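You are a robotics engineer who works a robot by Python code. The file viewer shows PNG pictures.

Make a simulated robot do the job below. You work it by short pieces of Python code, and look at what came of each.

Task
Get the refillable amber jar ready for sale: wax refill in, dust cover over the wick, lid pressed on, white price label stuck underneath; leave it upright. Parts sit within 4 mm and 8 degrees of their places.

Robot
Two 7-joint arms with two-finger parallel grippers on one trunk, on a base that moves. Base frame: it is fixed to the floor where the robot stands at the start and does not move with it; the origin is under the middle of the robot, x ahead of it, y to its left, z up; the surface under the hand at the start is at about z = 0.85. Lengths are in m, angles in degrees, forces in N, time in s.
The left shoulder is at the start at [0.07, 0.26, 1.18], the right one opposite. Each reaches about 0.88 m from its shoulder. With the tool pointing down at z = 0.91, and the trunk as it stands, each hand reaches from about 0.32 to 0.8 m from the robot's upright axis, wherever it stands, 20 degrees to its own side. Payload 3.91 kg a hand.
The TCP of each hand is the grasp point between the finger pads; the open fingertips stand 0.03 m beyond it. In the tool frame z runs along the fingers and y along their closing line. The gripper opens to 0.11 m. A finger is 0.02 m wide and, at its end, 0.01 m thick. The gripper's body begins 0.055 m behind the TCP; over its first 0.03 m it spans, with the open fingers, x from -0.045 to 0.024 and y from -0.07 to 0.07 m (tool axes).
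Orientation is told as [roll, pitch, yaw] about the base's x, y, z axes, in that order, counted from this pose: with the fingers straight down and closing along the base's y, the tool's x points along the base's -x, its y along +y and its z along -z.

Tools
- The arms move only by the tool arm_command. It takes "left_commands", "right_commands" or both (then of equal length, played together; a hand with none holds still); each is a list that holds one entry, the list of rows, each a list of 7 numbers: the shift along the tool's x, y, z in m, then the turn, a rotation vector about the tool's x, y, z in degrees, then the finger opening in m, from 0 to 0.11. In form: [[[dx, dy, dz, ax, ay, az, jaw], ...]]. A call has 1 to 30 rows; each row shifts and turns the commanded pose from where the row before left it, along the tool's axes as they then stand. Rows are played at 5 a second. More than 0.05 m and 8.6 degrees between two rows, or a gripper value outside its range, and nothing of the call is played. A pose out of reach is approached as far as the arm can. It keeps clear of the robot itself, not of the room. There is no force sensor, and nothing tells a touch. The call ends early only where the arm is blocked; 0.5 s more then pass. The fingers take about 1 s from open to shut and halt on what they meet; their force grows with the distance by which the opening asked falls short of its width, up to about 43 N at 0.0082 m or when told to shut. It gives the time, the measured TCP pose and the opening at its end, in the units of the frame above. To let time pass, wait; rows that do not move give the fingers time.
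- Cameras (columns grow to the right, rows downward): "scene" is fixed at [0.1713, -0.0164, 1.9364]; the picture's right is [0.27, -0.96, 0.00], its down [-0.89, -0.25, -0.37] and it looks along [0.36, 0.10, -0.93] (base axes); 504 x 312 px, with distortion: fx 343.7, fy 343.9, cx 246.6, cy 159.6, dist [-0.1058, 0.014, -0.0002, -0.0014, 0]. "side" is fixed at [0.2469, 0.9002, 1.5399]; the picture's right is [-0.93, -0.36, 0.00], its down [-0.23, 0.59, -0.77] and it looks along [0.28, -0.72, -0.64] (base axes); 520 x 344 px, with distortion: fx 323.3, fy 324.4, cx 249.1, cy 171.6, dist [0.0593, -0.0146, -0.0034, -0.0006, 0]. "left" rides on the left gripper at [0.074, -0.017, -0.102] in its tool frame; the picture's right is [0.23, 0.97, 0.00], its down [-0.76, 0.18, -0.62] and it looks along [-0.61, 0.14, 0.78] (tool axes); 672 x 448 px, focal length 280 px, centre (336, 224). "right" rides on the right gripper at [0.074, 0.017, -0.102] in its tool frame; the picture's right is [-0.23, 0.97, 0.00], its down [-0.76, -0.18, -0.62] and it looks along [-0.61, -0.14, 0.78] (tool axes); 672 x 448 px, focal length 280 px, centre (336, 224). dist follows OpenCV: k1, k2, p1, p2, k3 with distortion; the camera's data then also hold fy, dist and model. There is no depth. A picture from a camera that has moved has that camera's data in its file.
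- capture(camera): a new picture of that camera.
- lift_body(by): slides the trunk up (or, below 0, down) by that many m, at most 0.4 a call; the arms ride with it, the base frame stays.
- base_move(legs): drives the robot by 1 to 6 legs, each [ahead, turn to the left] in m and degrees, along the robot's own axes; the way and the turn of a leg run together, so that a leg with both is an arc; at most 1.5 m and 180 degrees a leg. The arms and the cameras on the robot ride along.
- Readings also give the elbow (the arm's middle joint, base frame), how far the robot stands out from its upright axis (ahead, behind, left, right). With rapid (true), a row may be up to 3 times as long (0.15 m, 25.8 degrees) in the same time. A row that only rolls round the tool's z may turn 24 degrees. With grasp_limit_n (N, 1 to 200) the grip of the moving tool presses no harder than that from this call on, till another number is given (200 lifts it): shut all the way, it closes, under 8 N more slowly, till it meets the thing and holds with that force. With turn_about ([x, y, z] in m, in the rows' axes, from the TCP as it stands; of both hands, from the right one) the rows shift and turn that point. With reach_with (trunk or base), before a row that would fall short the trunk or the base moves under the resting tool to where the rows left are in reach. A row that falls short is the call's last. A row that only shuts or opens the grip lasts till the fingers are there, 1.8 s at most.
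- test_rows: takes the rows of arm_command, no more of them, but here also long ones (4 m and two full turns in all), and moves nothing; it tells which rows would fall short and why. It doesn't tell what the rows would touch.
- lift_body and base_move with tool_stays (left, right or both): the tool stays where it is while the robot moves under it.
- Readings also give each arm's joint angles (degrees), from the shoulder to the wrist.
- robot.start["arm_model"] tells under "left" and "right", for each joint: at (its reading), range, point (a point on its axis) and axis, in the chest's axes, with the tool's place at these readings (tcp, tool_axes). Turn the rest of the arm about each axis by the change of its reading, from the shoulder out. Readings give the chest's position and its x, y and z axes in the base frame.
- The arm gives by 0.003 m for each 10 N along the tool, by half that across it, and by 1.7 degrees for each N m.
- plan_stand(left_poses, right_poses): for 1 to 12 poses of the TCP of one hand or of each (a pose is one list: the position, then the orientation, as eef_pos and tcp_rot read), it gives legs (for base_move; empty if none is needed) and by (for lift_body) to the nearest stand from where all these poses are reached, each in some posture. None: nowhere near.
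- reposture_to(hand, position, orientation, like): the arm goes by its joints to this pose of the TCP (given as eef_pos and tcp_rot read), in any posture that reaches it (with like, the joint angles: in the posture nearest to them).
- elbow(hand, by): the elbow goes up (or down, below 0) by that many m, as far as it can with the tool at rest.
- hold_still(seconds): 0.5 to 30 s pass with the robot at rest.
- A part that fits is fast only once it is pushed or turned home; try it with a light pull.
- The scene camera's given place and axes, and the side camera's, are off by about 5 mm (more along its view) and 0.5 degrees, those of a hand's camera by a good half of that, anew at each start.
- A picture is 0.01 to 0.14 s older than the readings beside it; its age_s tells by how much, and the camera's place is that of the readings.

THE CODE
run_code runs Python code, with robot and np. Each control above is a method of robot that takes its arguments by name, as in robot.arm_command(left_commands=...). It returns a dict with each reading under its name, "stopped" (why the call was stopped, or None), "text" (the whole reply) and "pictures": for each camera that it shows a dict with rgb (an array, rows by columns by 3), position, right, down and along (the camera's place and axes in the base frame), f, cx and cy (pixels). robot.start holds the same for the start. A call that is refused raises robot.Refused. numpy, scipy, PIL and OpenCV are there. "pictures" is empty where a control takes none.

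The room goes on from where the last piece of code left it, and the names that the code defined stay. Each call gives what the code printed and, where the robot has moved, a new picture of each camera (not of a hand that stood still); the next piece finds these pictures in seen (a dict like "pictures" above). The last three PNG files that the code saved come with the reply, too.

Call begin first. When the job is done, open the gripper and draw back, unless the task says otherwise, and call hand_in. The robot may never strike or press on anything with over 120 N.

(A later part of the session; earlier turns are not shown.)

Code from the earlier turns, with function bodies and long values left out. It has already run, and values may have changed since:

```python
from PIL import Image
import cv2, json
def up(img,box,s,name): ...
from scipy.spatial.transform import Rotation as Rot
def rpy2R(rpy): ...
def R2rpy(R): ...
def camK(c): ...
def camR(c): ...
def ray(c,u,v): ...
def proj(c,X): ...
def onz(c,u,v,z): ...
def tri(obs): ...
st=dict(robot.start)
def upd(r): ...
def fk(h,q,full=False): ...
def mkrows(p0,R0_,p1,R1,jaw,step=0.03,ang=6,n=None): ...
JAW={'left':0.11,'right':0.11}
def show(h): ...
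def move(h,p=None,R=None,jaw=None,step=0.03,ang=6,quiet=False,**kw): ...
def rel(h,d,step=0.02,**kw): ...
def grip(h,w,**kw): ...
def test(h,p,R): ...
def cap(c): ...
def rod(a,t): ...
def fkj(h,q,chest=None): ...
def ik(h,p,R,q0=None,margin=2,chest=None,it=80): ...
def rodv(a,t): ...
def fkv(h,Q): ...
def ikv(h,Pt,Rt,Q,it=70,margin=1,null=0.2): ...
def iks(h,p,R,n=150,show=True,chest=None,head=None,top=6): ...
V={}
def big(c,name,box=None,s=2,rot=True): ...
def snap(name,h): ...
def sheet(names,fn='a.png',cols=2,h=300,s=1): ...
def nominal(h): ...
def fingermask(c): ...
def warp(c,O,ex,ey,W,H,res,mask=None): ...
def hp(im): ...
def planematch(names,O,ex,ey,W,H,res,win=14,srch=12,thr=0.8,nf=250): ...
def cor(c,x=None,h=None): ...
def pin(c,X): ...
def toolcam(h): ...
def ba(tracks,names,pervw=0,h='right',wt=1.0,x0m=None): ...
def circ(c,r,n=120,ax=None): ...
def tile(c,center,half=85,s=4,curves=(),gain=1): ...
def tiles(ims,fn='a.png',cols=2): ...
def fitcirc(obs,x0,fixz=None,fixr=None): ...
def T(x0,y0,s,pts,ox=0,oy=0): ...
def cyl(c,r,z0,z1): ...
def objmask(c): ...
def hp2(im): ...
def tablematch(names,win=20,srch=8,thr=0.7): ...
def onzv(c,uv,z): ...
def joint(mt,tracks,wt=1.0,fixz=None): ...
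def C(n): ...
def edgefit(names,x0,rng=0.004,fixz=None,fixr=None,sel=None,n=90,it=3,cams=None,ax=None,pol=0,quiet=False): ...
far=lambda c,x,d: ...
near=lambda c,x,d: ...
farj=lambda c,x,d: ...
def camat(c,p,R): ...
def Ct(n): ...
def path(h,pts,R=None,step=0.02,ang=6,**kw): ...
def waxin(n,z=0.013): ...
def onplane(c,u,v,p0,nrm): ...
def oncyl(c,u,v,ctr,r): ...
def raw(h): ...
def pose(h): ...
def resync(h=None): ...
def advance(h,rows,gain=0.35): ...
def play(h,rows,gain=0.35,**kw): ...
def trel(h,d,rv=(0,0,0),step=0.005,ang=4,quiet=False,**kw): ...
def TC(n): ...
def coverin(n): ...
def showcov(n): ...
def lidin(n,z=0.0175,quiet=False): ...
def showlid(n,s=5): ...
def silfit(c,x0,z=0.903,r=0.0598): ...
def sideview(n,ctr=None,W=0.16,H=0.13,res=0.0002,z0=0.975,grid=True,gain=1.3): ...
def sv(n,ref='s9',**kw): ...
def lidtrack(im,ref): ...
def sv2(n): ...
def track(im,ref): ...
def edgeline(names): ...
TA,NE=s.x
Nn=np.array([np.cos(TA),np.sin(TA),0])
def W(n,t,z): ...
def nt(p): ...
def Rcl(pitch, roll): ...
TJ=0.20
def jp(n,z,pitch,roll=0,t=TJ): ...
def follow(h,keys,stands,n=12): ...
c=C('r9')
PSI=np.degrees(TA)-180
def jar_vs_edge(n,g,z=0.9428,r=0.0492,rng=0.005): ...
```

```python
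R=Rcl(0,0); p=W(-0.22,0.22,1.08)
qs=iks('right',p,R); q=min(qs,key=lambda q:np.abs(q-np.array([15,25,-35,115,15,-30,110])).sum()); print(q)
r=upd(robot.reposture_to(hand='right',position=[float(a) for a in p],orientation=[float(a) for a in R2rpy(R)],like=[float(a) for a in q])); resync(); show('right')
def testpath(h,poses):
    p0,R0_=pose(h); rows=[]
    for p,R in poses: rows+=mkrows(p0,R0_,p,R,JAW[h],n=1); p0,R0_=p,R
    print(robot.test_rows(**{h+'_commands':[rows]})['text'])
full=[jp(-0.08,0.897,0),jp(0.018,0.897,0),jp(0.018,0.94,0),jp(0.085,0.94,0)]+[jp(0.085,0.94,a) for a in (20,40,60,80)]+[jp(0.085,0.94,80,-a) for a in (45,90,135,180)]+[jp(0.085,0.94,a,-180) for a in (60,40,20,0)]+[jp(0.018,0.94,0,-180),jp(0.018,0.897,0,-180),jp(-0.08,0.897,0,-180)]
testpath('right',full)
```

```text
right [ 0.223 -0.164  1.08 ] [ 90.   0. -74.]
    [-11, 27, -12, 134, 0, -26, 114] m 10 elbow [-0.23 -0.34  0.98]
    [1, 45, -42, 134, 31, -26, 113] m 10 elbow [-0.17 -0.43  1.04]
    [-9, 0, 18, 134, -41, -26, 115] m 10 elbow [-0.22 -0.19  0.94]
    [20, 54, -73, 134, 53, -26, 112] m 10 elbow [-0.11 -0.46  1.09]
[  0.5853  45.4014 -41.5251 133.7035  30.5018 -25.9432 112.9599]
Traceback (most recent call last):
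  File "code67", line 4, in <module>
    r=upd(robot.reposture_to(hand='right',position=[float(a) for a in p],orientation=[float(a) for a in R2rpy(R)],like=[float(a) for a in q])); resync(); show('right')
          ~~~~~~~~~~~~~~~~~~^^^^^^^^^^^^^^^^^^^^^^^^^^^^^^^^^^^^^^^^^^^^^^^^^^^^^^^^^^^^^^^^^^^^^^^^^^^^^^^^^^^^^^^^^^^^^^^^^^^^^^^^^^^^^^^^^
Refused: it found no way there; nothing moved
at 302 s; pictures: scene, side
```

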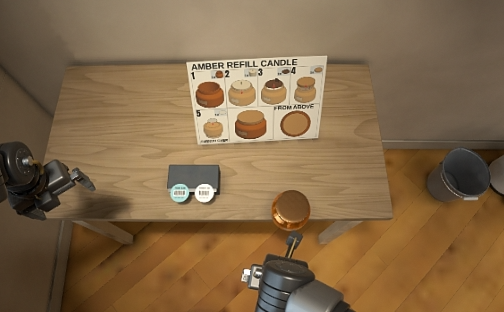

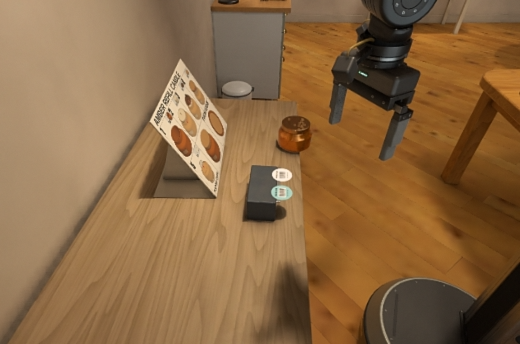

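```python
def testpath(h,poses):
    p0,R0_=pose(h); rows=[]
    for p,R in poses: rows+=mkrows(p0,R0_,p,R,JAW[h],n=1); p0,R0_=p,R
    print(robot.test_rows(**{h+'_commands':[rows]})['text'])
seq=[(W(-0.2,0.2,1.15),Rcl(90,180)),(W(-0.14,0.2,1.16),Rcl(60,180)),(W(-0.10,0.2,1.18),Rcl(30,180)),(W(-0.08,0.2,1.2),Rcl(0,180))]
testpath('right',seq)
for p,R in seq: iks('right',p,R,top=8)
```

```text
every row is in reach
right [ 0.236 -0.139  1.15 ] [  0.   0. 106.]
    [124, 26, -124, 113, -62, 21, 65] m 22 elbow [ 0.11 -0.33  1.5 ]
right [ 0.294 -0.122  1.16 ] [-30.   0. 106.]
    [117, 34, -114, 121, -60, -12, 66] m 23 elbow [ 0.1  -0.37  1.46]
    [-62, 146, 66, 121, -59, -12, 66] m 1 elbow [ 0.1  -0.37  1.46]
right [ 0.332 -0.111  1.18 ] [-60.   0. 106.]
    [92, 44, -88, 127, -57, -49, 49] m 17 elbow [ 0.1  -0.42  1.33]
    [32, -1, -16, 127, 44, -101, -129] m 14 elbow [ 0.04 -0.17  1.01]
    [-60, 145, 48, 127, -26, -48, 54] m 2 elbow [ 0.09 -0.38  1.46]
right [ 0.351 -0.105  1.2  ] [-90.   0. 106.]
    [69, 46, -98, 125, 47, -51, -42] m 19 elbow [ 0.07 -0.43  1.21]
    [20, 8, -6, 125, -24, -50, -61] m 19 elbow [-0.03 -0.23  0.98]
    [42, 41, -57, 125, 22, -49, -49] m 19 elbow [ 0.02 -0.41  1.11]
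at 302 s; pictures: scene, side
```

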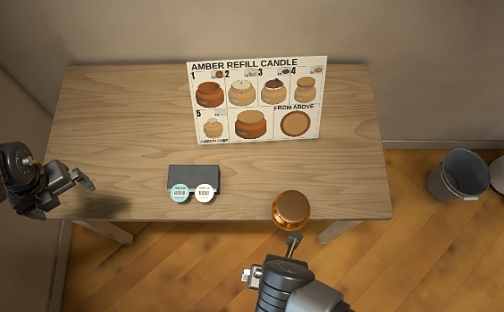

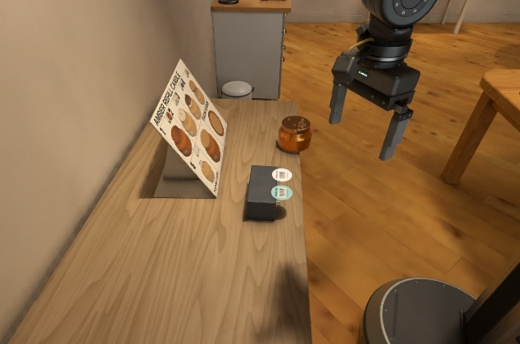

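```python
path('right',seq,step=0.03,ang=6); print(st['right_elbow'])
r=upd(robot.elbow(hand='right',by=-0.4)); resync(); show('right'); print(st['right_elbow']); print(r['text'])
```

```text
right [ 0.3515 -0.1057  1.1983] [-89.8, 0.0, 106.3] w 0.1098 q [69.9, 45.7, -99.9, 124.8, 47.7, -50.9, -42.4] t 309.6
[0.071, -0.4316, 1.2123]
right [ 0.352  -0.1061  1.198 ] [-89.7, 0.0, 106.3] w 0.1098 q [20.0, 1.5, 1.8, 125.2, -33.6, -50.2, -62.3] t 312.4
[-0.0283, -0.1918, 0.9726]
clock: 312.4
left_eef_pos: [0.2389, 0.4099, 1.2594]
left_tcp_rot: [0.4, -0.3, -130.5]
left_gripper_width: 0.1103
left_joint angles: [141.5, 40.6, -128.9, 110.1, -75.5, 34.0, 22.5]
left_elbow: [0.0451, 0.5669, 1.5401]
right_eef_pos: [0.352, -0.1061, 1.198]
right_tcp_rot: [-89.7, 0.0, 106.3]
right_gripper_width: 0.1098
right_joint angles: [20.0, 1.5, 1.8, 125.2, -33.6, -50.2, -62.3]
right_elbow: [-0.0283, -0.1918, 0.9726]
right hand out of reach, approached as far as the arm can: row 1
trunk travel left (down, up): [-0.828, 0.112]
robot x, y, heading: [-0.2456, 0.0888, -2.3]
stands out: [0.637, 0.284, 0.569, 0.328]
chest position: [-0.2466, 0.0886, 1.3176]
chest axes: [[0.9993, -0.0377, -0.0002], [0.0377, 0.9993, 0.0001], [0.0002, -0.0001, 1.0]]
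at 312 s; pictures: scene, right, side
```

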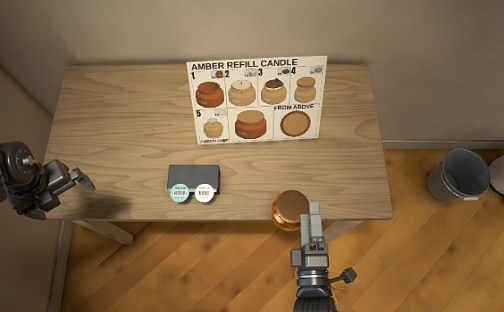

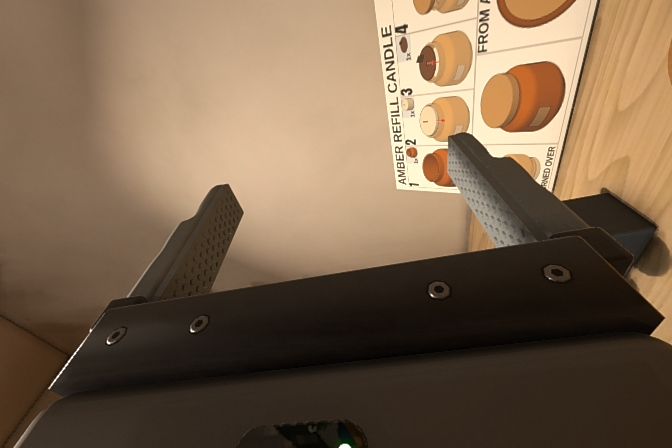

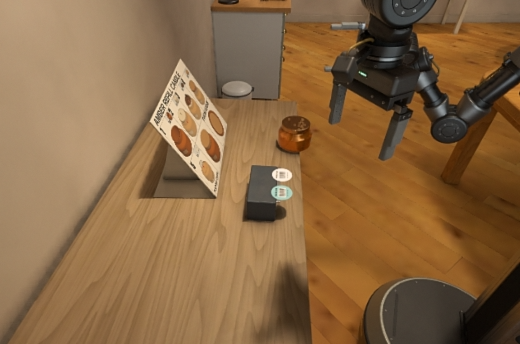

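```python
path('right',[(W(-0.14,0.2,1.12),Rcl(0,180)),(W(-0.14,0.2,0.897),Rcl(0,180))],step=0.025); snap('k1','right')
def turnpath(r0,r1,n0=0.018,n1=0.085,z0=0.897,z1=0.945,pm=80):
    return [jp(n0,z0,0,r0),jp(n0,z1,0,r0),jp(n1,z1,0,r0)]+[jp(n1,z1,a,r0) for a in np.linspace(0,pm,5)[1:]]+[jp(n1,z1,pm,a) for a in np.linspace(r0,r1,5)[1:]]+[jp(n1,z1,a,r1) for a in np.linspace(pm,0,5)[1:]]+[jp(n0,z1,0,r1),jp(n0,z0,0,r1)]
testpath('right',turnpath(180,360))
c=Ct('k1'); jc=W(0.018,0.2,0)
tiles([tile(c,jc+[0,0,0.897],half=130,s=4,curves=[circ(jc+[0,0,0.9433],0.0492,90),circ(jc+[0,0,0.85],0.048,90),circ(jc+[0,0,0.9],0.0603,90),[W(0,t,0.85) for t in np.linspace(0.0,0.4,80)]])],cols=1)
```

```text
right [ 0.2937 -0.1238  0.8963] [-90.0, 0.0, 106.4] w 0.1098 q [-5.4, -1.7, 5.9, 93.6, -24.6, 1.4, -91.9] t 315.4
every row is in reach
at 315 s; pictures: scene, right, side, a.png
```

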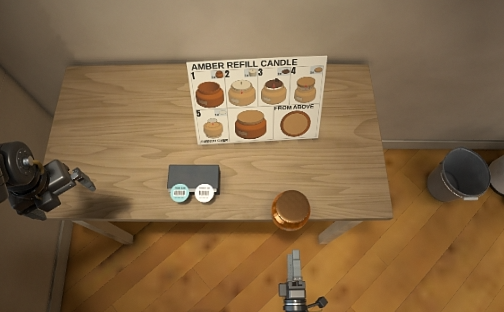

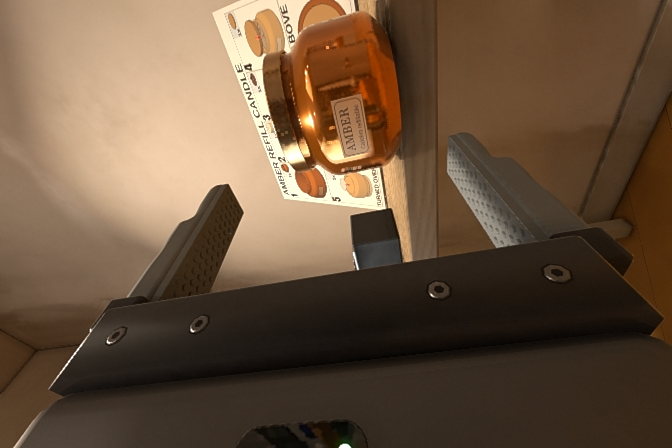

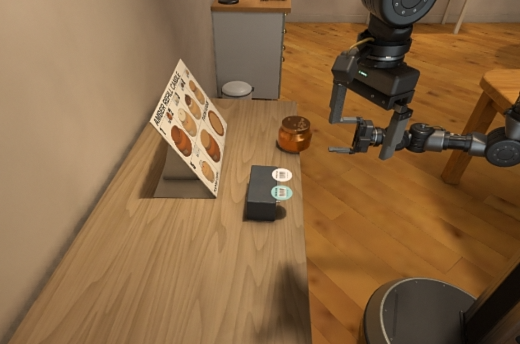

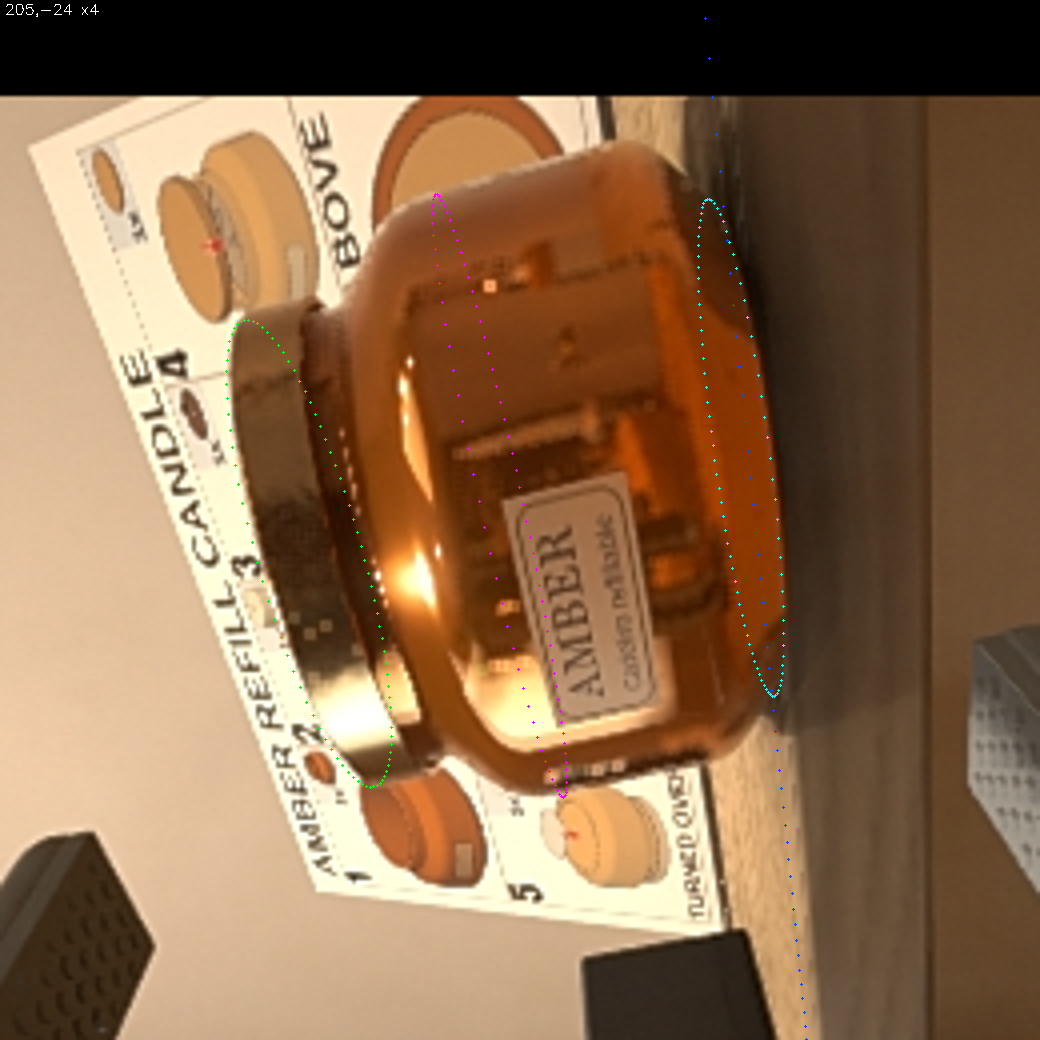

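```python
move('right',W(-0.06,0.2,0.8967),Rcl(0,180),step=0.01)
move('right',W(-0.040,0.2,0.8967),Rcl(0,180),step=0.005); snap('k2','right')
def showclamp(n,jn=0.018,s=4,zb=0.85):
    c=Ct(n); jc=W(jn,0.2,0); print('tcp',nt(V[n]['tp']))
    return tile(c,(336,150),half=150,s=s,curves=[circ(jc+[0,0,zb+0.0933],0.0492,90),circ(jc+[0,0,zb],0.048,90),circ(jc+[0,0,zb+0.047],0.0603,90),[W(0,t,0.85) for t in np.linspace(0.0,0.4,160)]],gain=1.4)
tiles([showclamp('k2')],cols=1)
```

```text
right [ 0.3682 -0.0989  0.8964] [-89.9, 0.0, 106.4] w 0.1098 q [5.9, -3.1, 3.0, 80.8, -21.2, 1.8, -94.4] t 317.7
right [ 0.3895 -0.0943  0.8959] [-89.9, 0.0, 106.4] w 0.1098 q [9.3, -3.9, 3.7, 76.2, -21.5, 2.7, -95.9] t 319.9
tcp [-0.0401  0.2001  0.8964]
at 320 s; pictures: scene, right, side, a.png
```

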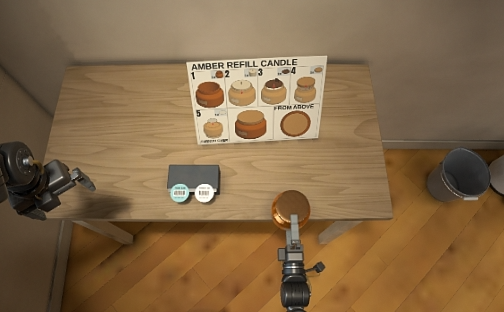

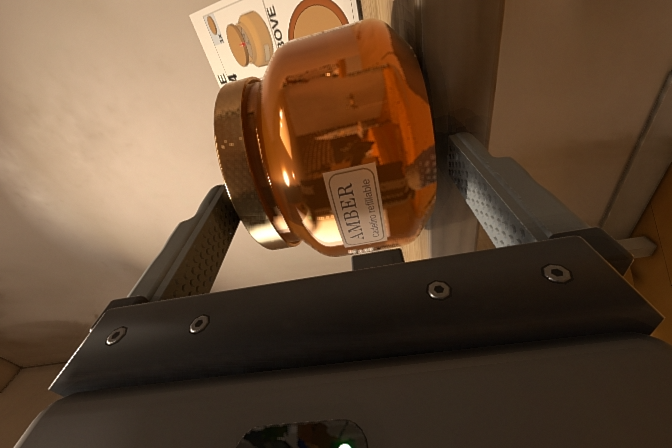

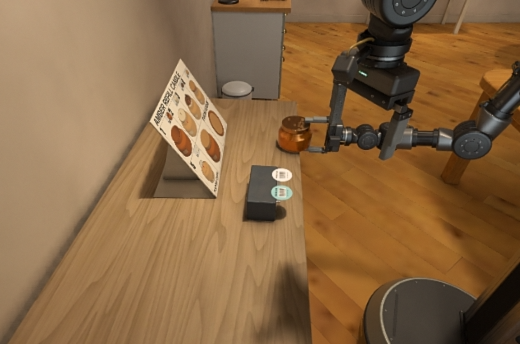

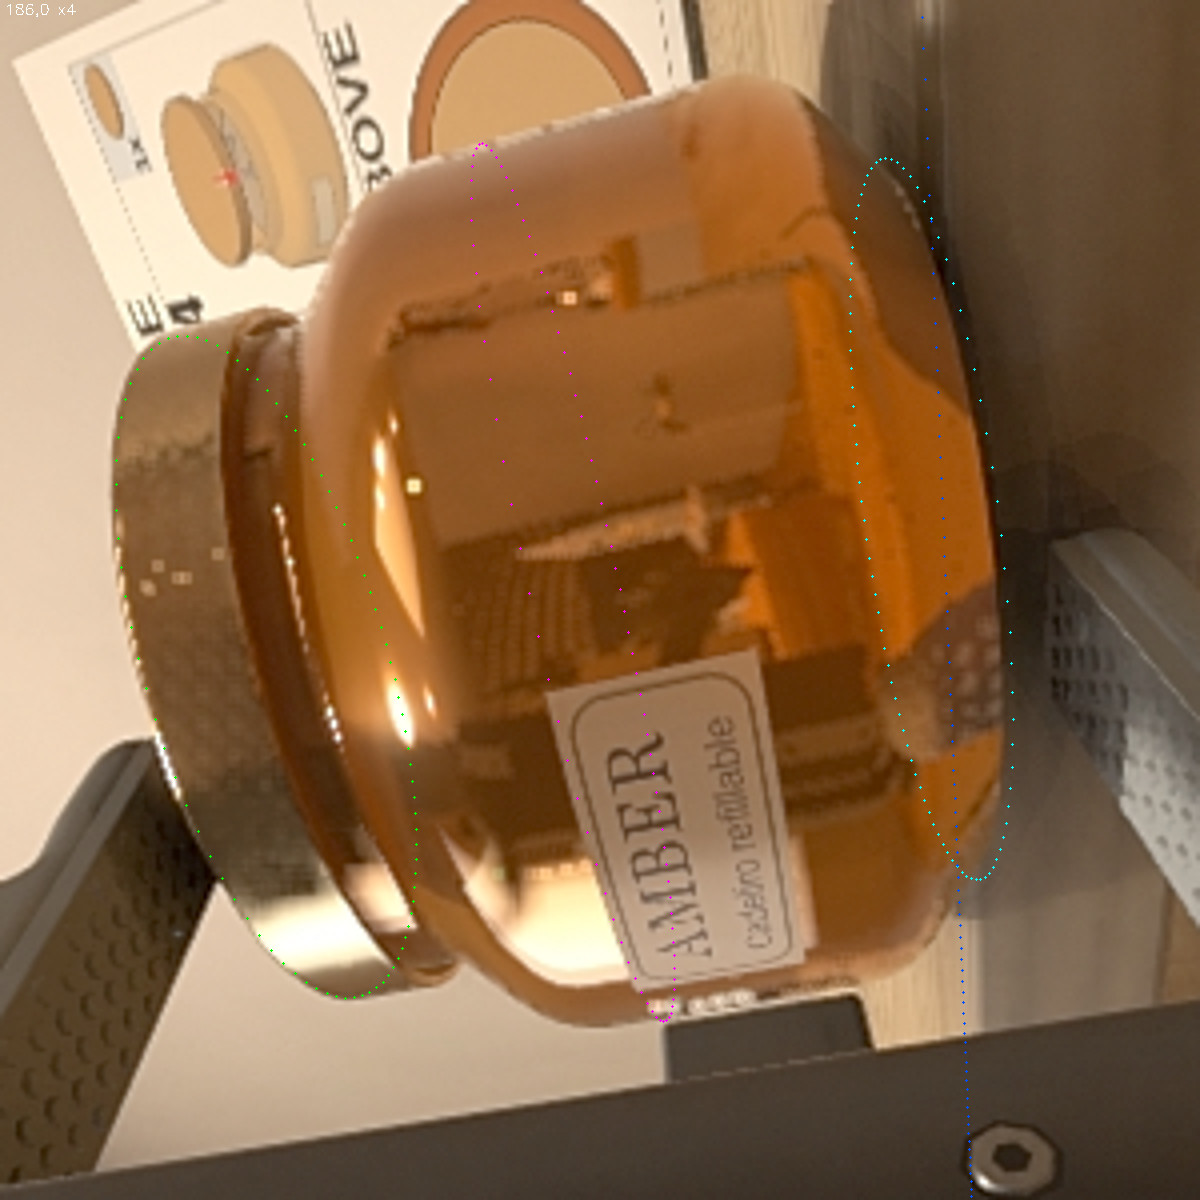

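```python
move('right',W(-0.0335,0.2,0.8967),Rcl(0,180),step=0.003)
grip('right',0.098); grip('right',0.090); grip('right',0.0); snap('k3','right'); e0=pose('right')
rel('right',[0,0,0.007],step=0.001,gain=0); snap('k4','right')
print('sag',nt(raw('right')[0])-nt(e0[0]+[0,0,0.007]),np.degrees(Rot.from_matrix(e0[1].T@raw('right')[1]).as_rotvec()))
def blend(a,b,box=(180,0,500,290),s=3):
    A=cv2.cvtColor(V[a]['rgb'],cv2.COLOR_RGB2GRAY);B=cv2.cvtColor(V[b]['rgb'],cv2.COLOR_RGB2GRAY)
    im=Image.fromarray(np.dstack([A,B,B])).crop(box); return (255*(np.array(im.resize((im.width*s,im.height*s),Image.BICUBIC))/255.)**0.7).astype(np.uint8)
tiles([blend('k3','k4')],cols=1)
```

```text
right [ 0.3958 -0.0932  0.8958] [-89.9, 0.0, 106.4] w 0.1098 q [10.1, -3.9, 3.5, 75.3, -21.3, 2.7, -95.9] t 321.0
right [ 0.3962 -0.093   0.8956] [-90.1, 0.0, 106.4] w 0.0983 q [10.2, -3.9, 3.5, 75.0, -21.3, 3.2, -96.0] t 321.6
right [ 0.3962 -0.0928  0.8958] [-90.2, 0.0, 106.2] w 0.0935 q [10.3, -3.9, 3.5, 74.9, -21.2, 3.3, -96.0] t 322.2
right [ 0.3957 -0.0928  0.8959] [-90.3, 0.0, 106.4] w 0.0931 q [10.3, -3.9, 3.5, 74.9, -21.3, 3.3, -96.0] t 327.4
right [ 0.397  -0.0932  0.9019] [-89.5, 0.0, 106.2] w 0.0931 q [10.0, -4.0, 3.4, 76.8, -21.1, 1.1, -95.5] t 330.2
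sag [ 0.0009  0.0007 -0.0011] [-0.6557  0.1461  0.0004]
at 331 s; pictures: scene, right, side, a.png
```

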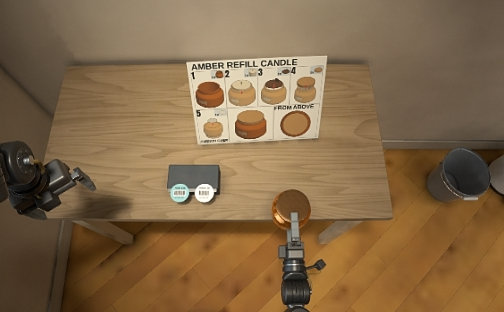

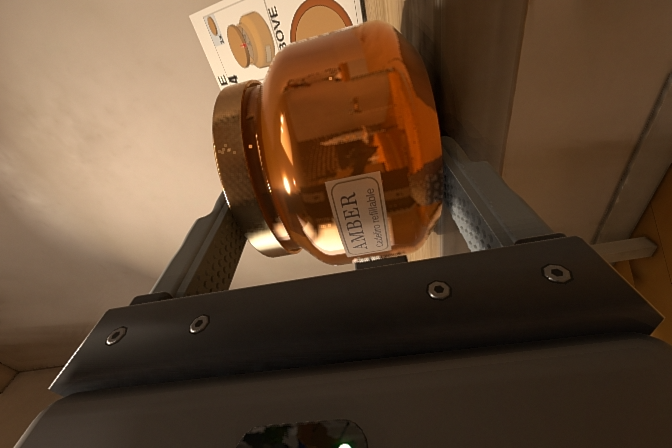

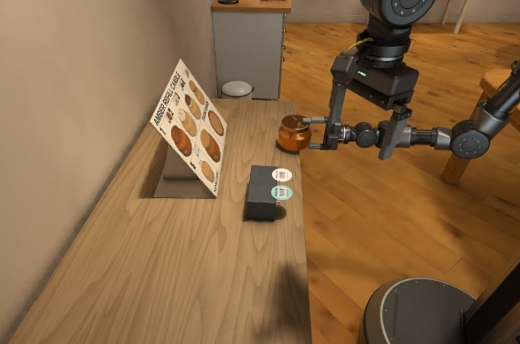

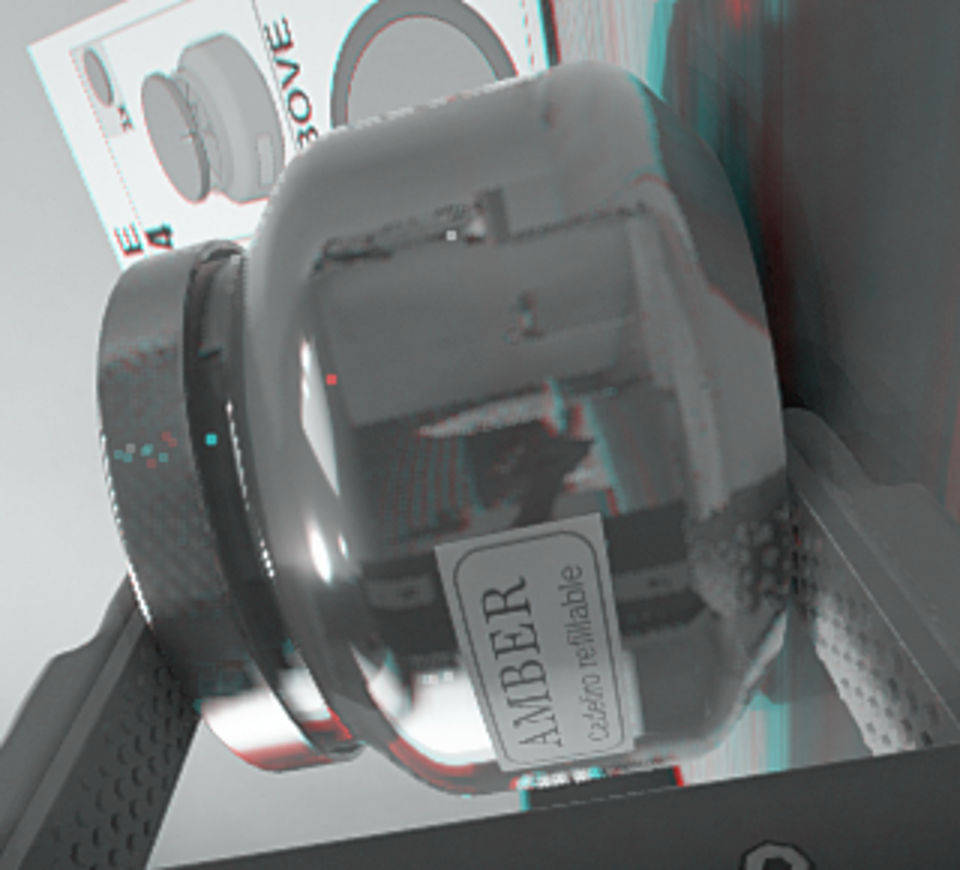

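```python
JT=np.array([0,0,0.0515])
def slip(n,ref='k3',box=(322,170,388,258)):
    snap(n,'right'); x0,y0,x1,y1=box
    a=hp(V[ref]['rgb']);b=hp(V[n]['rgb'])
    r=cv2.matchTemplate(b[y0-30:y1+30,x0-30:x1+30],a[y0:y1,x0:x1],cv2.TM_CCOEFF_NORMED); _,mx,_,(i,j)=cv2.minMaxLoc(r)
    print('   slip px',i-30,j-30,'ncc %.2f'%mx,'w',st['right_gripper_width']); return max(abs(i-30),abs(j-30))<=2 and abs(st['right_gripper_width']-0.0931)<0.0012
def jgo(n,z,pitch,roll,step=0.005,ang=2.5):
    # move with the jar's centre on a straight line
    p0,R0_=pose('right'); c0=p0+R0_@JT; c1=W(n,TJ,z); R1=Rcl(pitch,roll); rv=Rot.from_matrix(R0_.T@R1).as_rotvec()
    k=int(max(1,np.ceil(np.linalg.norm(c1-c0)/step),np.ceil(np.degrees(np.linalg.norm(rv))/ang))); rows=[]
    for i in range(1,k+1):
        R=R0_@Rot.from_rotvec(rv*i/k).as_matrix(); p=c0+(c1-c0)*i/k-R@JT
        rows+=mkrows(*( (p0,R0_) if i==1 else (pp,Rp)),p,R,JAW['right'],n=1); pp,Rp=p,R
    r=play('right',rows); show('right'); return r
ok=True
for a in [(0.022,0.935,0,180),(0.085,0.94,0,180),(0.085,0.94,30,180),(0.085,0.94,60,180),(0.085,0.94,80,180)]:
    r=jgo(*a); ok=slip('k5') and not r['stopped'] and 'short' not in r['text']
    if not ok: break
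tiles([blend('k3','k5')],cols=1)
```

```text
right [ 0.3997 -0.0913  0.9339] [-89.1, -0.1, 106.4] w 0.0931 q [10.1, -4.5, 3.0, 82.9, -20.7, -5.0, -93.6] t 334.9
   slip px 0 0 ncc 0.91 w 0.0931
right [ 0.4624 -0.0744  0.9393] [-89.6, -0.1, 106.4] w 0.0931 q [20.0, -5.3, 1.3, 69.3, -17.8, -1.3, -95.4] t 338.9
   slip px 0 0 ncc 0.85 w 0.0931
right [ 0.4672 -0.0717  0.9635] [-59.8, -0.1, 106.4] w 0.0931 q [26.1, -6.4, -0.5, 81.8, -15.7, -49.0, -90.6] t 342.7
   slip px 0 0 ncc 0.70 w 0.0931
right [ 0.4845 -0.0673  0.9847] [-30.2, -0.1, 106.3] w 0.0931 q [43.7, -7.8, -2.0, 67.0, -14.2, -81.1, -88.0] t 346.4
   slip px 0 0 ncc 0.65 w 0.0931
right [ 0.5002 -0.0619  0.9898] [-10.4, -0.2, 106.3] w 0.0931 q [63.0, -9.0, -3.4, 32.7, -10.6, -85.7, -88.3] t 349.5
   slip px 0 0 ncc 0.72 w 0.0931
at 350 s; pictures: scene, right, side, a.png
```

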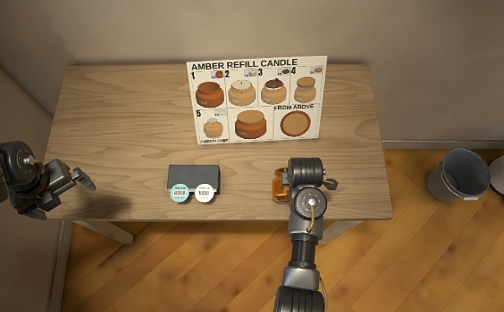

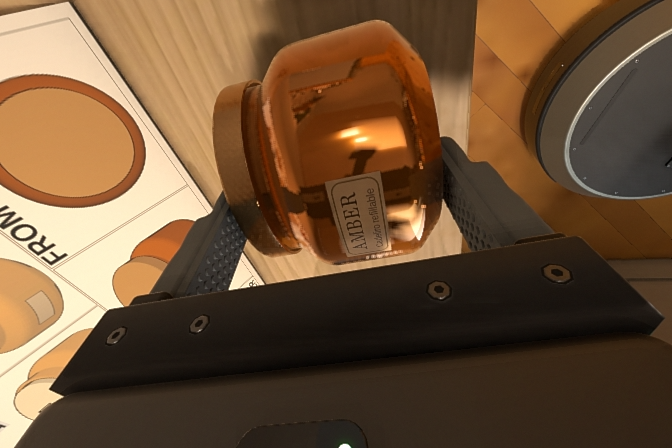

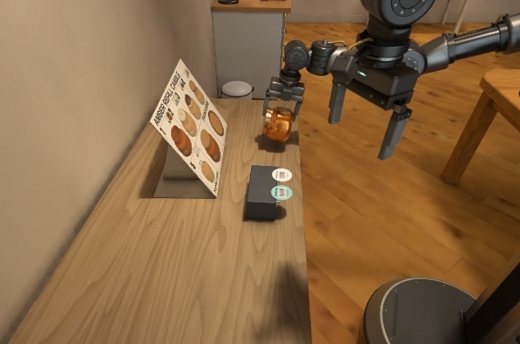

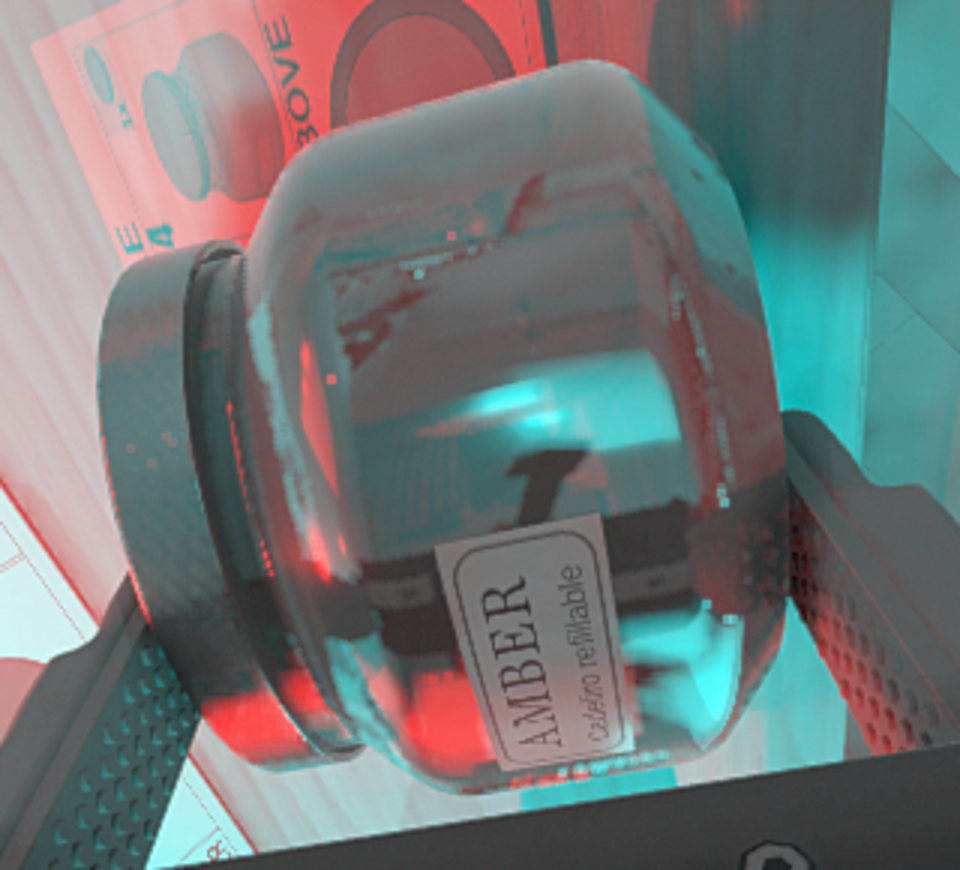

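```python
for a in [(0.085,0.94,80,225),(0.085,0.94,80,270),(0.085,0.94,80,315),(0.085,0.94,80,360),(0.085,0.94,55,360),(0.085,0.94,30,360),(0.085,0.94,0,360)]:
    r=jgo(*a,ang=4 if a[2]==80 else 2); ok=slip('k6') and not r['stopped'] and 'short' not in r['text']
    if not ok: break
tiles([blend('k3','k6')],cols=1)
```

```text
right [ 0.5002 -0.0619  0.99  ] [-7.3, -7.2, 61.6] w 0.0931 q [63.0, -11.5, -3.8, 32.5, 10.1, -85.8, -61.8] t 355.2
   slip px 0 0 ncc 0.75 w 0.0931
right [ 0.4998 -0.0618  0.9899] [-0.2, -10.1, 16.2] w 0.0931 q [67.1, -14.4, 0.0, 23.8, 29.8, -80.2, -35.4] t 358.9
   slip px 0 0 ncc 0.72 w 0.0931
right [ 0.5014 -0.0619  0.9897] [7.0, -7.1, -28.9] w 0.0931 q [70.9, -15.3, 4.9, 16.4, 35.2, -75.2, 3.4] t 362.7
   slip px 0 0 ncc 0.59 w 0.0931
right [ 0.5016 -0.0619  0.99  ] [9.9, 0.3, -73.5] w 0.0931 q [71.1, -15.2, 5.3, 15.8, 34.2, -74.8, 49.2] t 366.5
   slip px 0 0 ncc 0.59 w 0.0931
right [ 0.4813 -0.0663  0.9816] [34.6, 0.1, -73.9] w 0.0931 q [40.2, -8.8, -1.5, 71.1, -8.4, -77.7, 85.6] t 371.4
   slip px 0 0 ncc 0.71 w 0.0931
right [ 0.4666 -0.0723  0.9682] [59.7, -0.1, -73.8] w 0.0931 q [26.0, -9.4, 3.2, 81.9, -14.8, -50.0, 84.1] t 375.3
   slip px 0 0 ncc 0.67 w 0.0931
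right [ 0.4614 -0.0738  0.9409] [89.5, 0.0, -73.8] w 0.0931 q [20.1, -8.2, 7.3, 69.1, -22.1, -2.8, 79.9] t 379.8
   slip px 0 0 ncc 0.71 w 0.0931
at 381 s; pictures: scene, right, side, a.png
```

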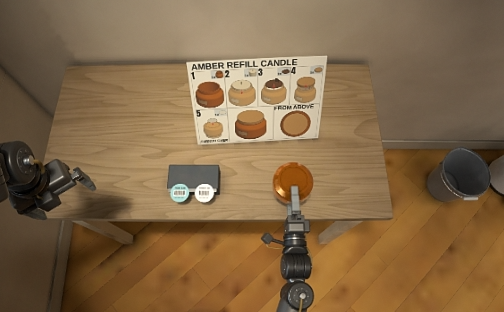

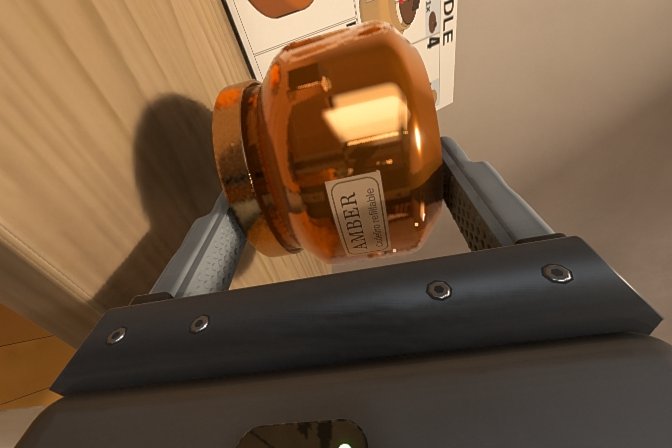

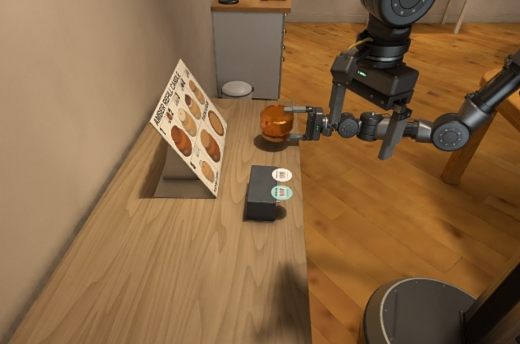

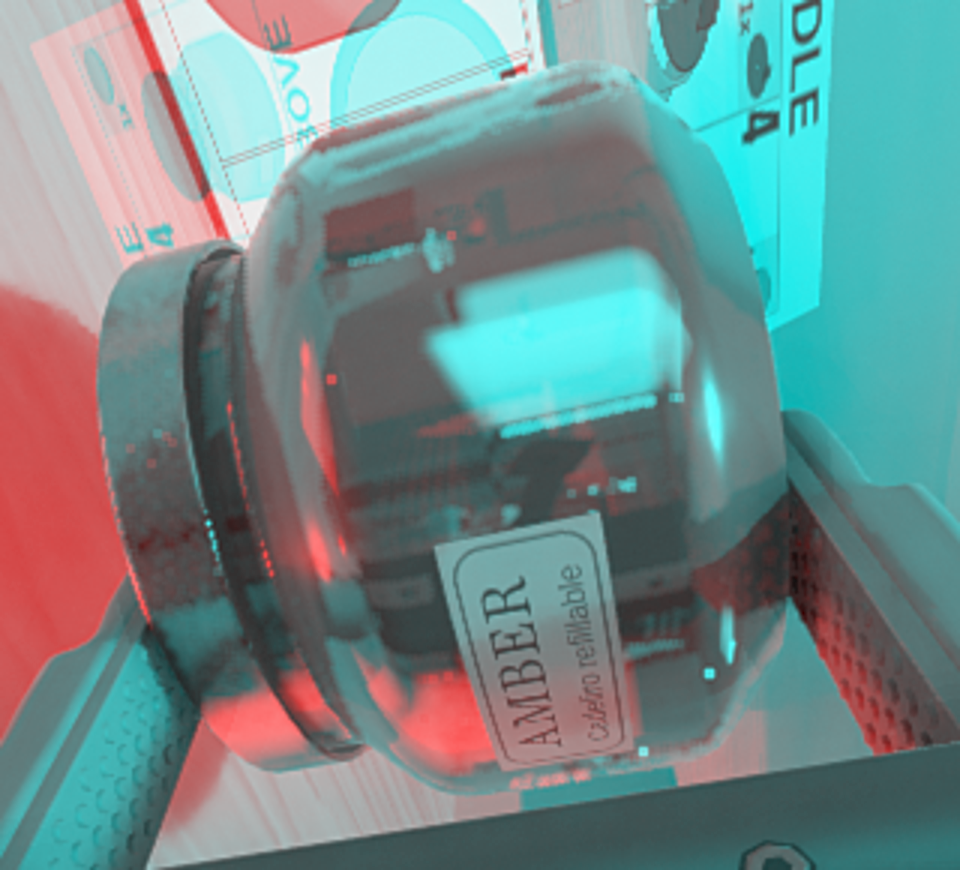

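```python
jgo(0.018,0.925,0,360); slip('k7')
jgo(0.018,0.905,0,360,step=0.003); slip('k7'); print(nt(pose('right')[0]),nt(raw('right')[0]))
tiles([showclamp('k7',zb=0.8583)],cols=1)
```

```text
right [ 0.3971 -0.0924  0.9241] [89.7, 0.0, -73.9] w 0.0931 q [10.0, -7.3, 8.6, 80.7, -25.3, -3.6, 82.0] t 385.8
   slip px 0 0 ncc 0.71 w 0.0931
right [ 0.3974 -0.0938  0.9056] [89.7, 0.0, -73.9] w 0.0931 q [10.3, -6.8, 8.5, 76.6, -25.3, -0.1, 80.9] t 388.5
   slip px 0 0 ncc 0.73 w 0.0931
[-0.0332  0.2007  0.9052] [-0.0326  0.2019  0.9056]
tcp [-0.0332  0.2007  0.9052]
at 389 s; pictures: scene, right, side, a.png
```

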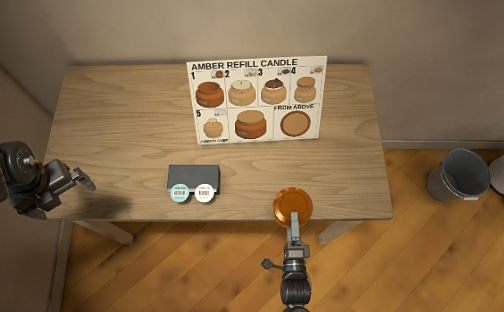

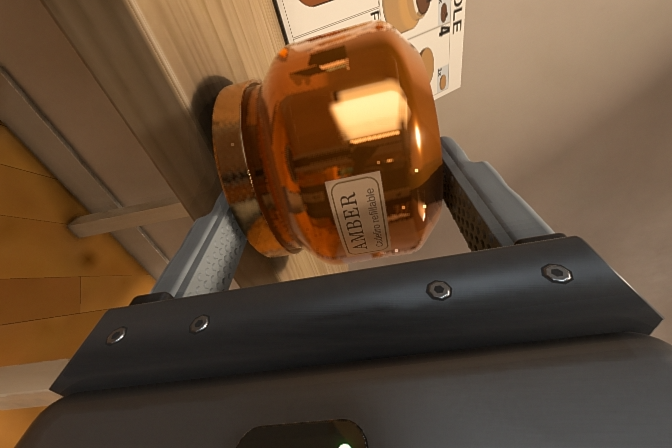

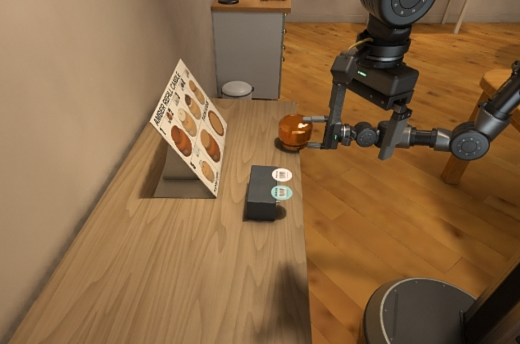

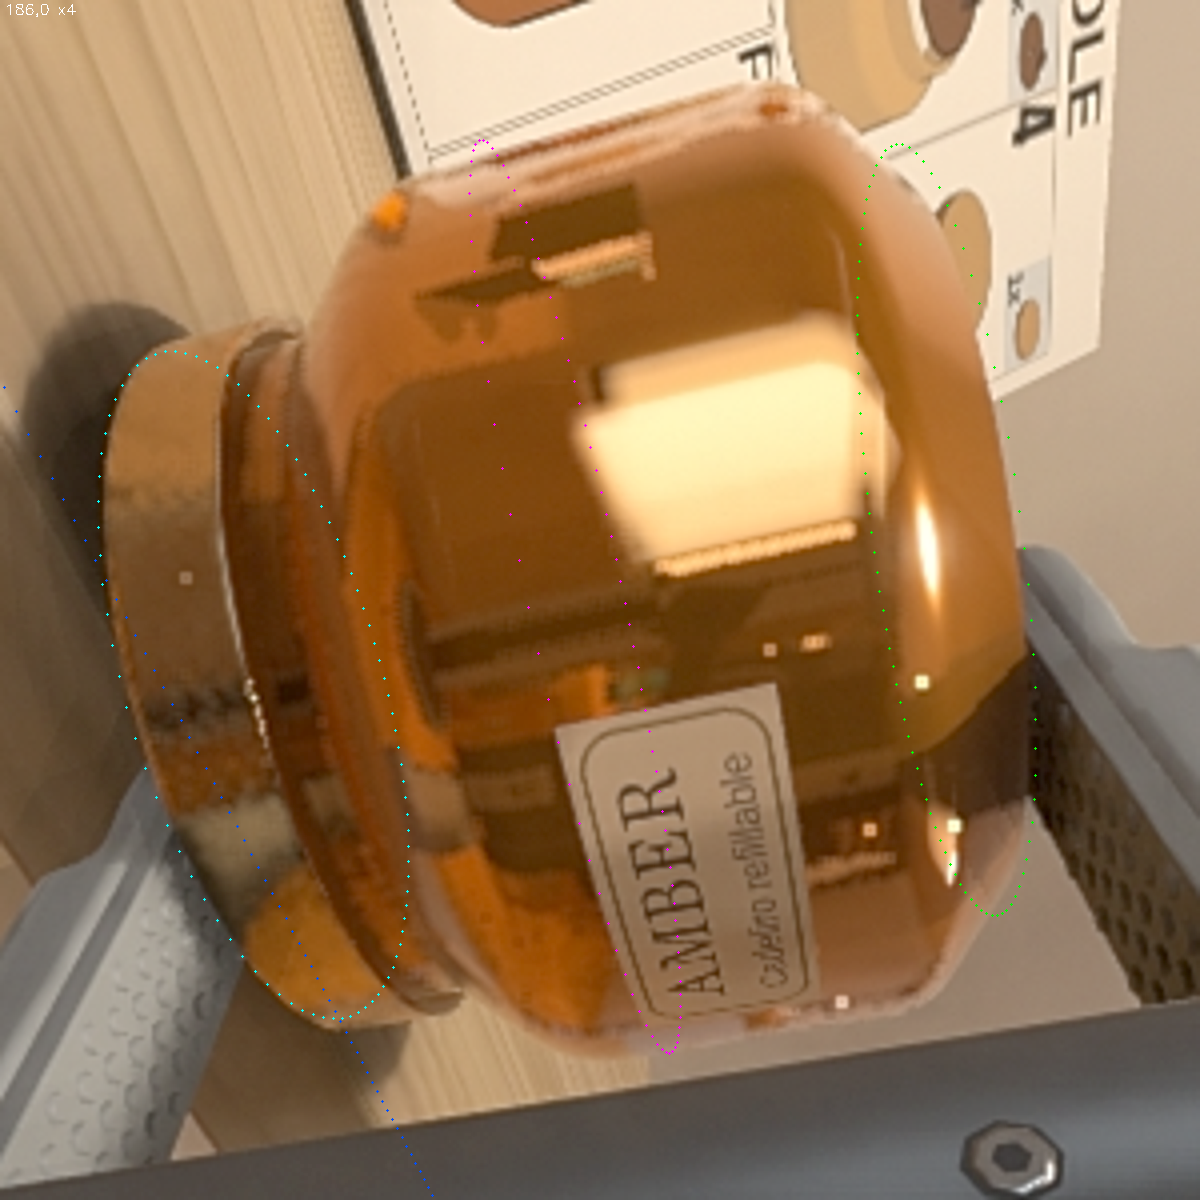

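```python
rel('right',[0,0,-0.0065]-Nn*0.0005,step=0.001,gain=0); slip('k8')
rel('right',[0,0,-0.003],step=0.001,gain=0); slip('k8'); print(nt(raw('right')[0]))
grip('right',0.098); slip('k9'); show('right')
tiles([blend('k8','k9')],cols=1)
```

```text
right [ 0.3968 -0.0931  0.8998] [89.7, 0.0, -73.9] w 0.0931 q [10.5, -6.8, 8.5, 75.3, -25.2, 1.0, 80.4] t 393.2
   slip px 0 0 ncc 0.74 w 0.0931
right [ 0.3961 -0.0935  0.8982] [89.8, 0.0, -73.9] w 0.0931 q [10.5, -6.7, 8.5, 74.7, -25.2, 1.7, 80.2] t 395.1
   slip px 0 0 ncc 0.74 w 0.0931
[-0.0338  0.2012  0.8982]
right [ 0.3961 -0.093   0.8983] [90.3, -0.1, -73.7] w 0.098 q [10.5, -6.6, 8.5, 74.6, -25.5, 2.2, 80.3] t 396.9
   slip px -4 0 ncc 0.70 w 0.098
right [ 0.3961 -0.093   0.8983] [90.3, -0.1, -73.7] w 0.098 q [10.5, -6.6, 8.5, 74.6, -25.5, 2.2, 80.3] t 396.9
at 397 s; pictures: scene, right, side, a.png
```

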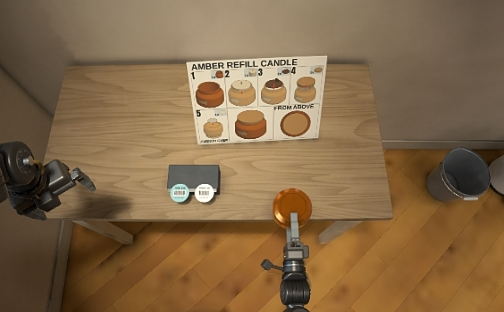

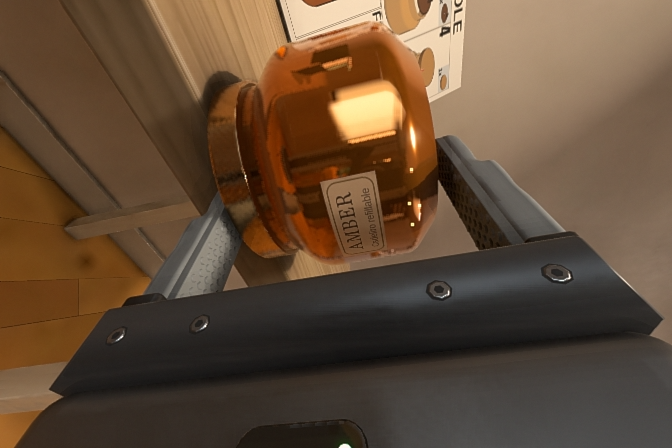

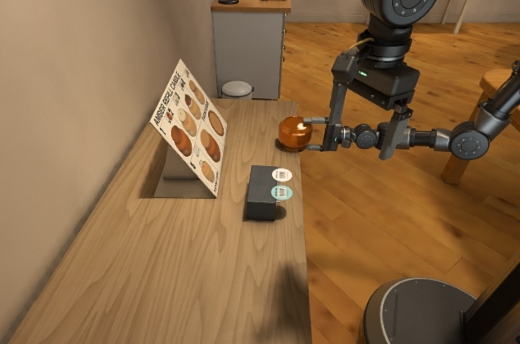

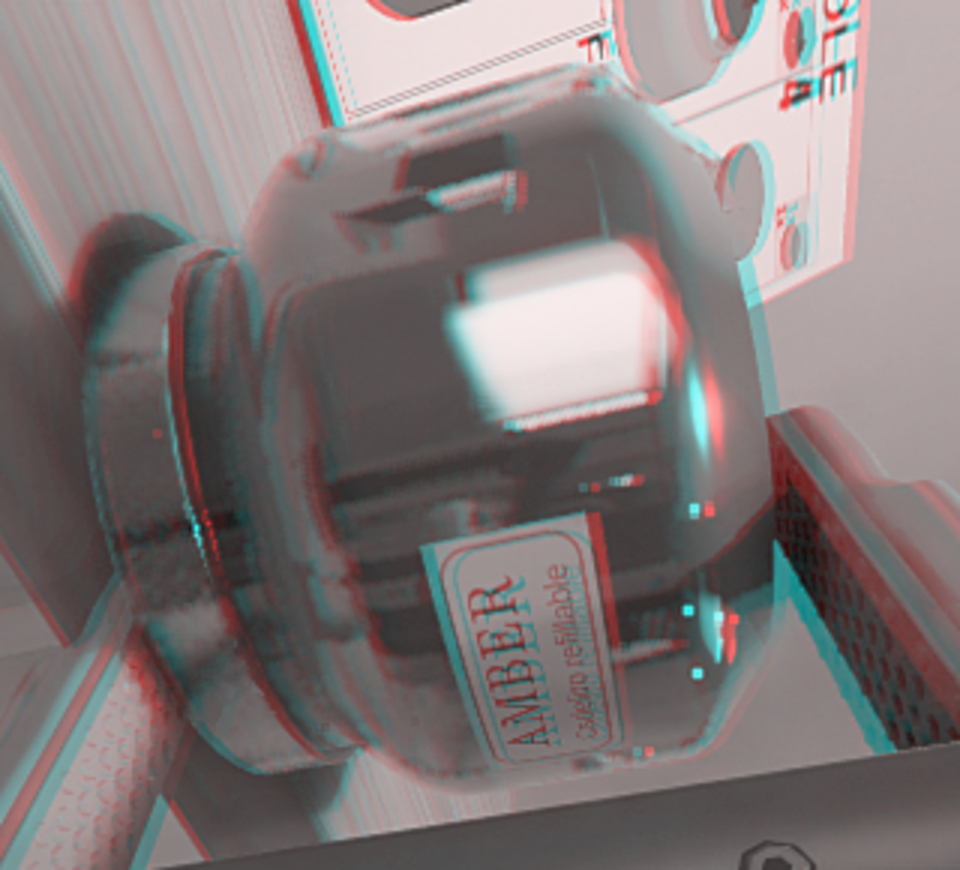

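```python
resync('right')
grip('right',0.11); slip('k10',ref='k9')
rel('right',[0,0,-0.0015],step=0.001); slip('k11',ref='k9')
rel('right',-Nn*0.05,step=0.005); rel('right',-Nn*0.055,step=0.012); snap('k12','right')
tiles([showclamp('k12')],cols=1)
```

```text
right [ 0.3964 -0.0928  0.8982] [90.3, -0.1, -73.7] w 0.1098 q [10.6, -6.6, 8.5, 74.5, -25.5, 2.3, 80.2] t 397.4
   slip px 0 0 ncc 0.93 w 0.1098
right [ 0.3949 -0.0939  0.897 ] [90.3, -0.1, -73.7] w 0.1098 q [10.5, -6.5, 8.5, 74.3, -25.5, 2.5, 80.1] t 398.3
   slip px 4 -1 ncc 0.94 w 0.1098
right [ 0.3476 -0.1067  0.8971] [90.3, -0.2, -73.7] w 0.1098 q [3.2, -6.0, 9.6, 83.7, -27.6, 1.0, 82.3] t 400.9
right [ 0.2966 -0.1227  0.8967] [90.3, -0.1, -73.7] w 0.1098 q [-4.5, -5.1, 11.1, 92.2, -29.9, 1.0, 84.8] t 402.4
tcp [-0.1385  0.2009  0.8969]
at 402 s; pictures: scene, right, side, a.png
```

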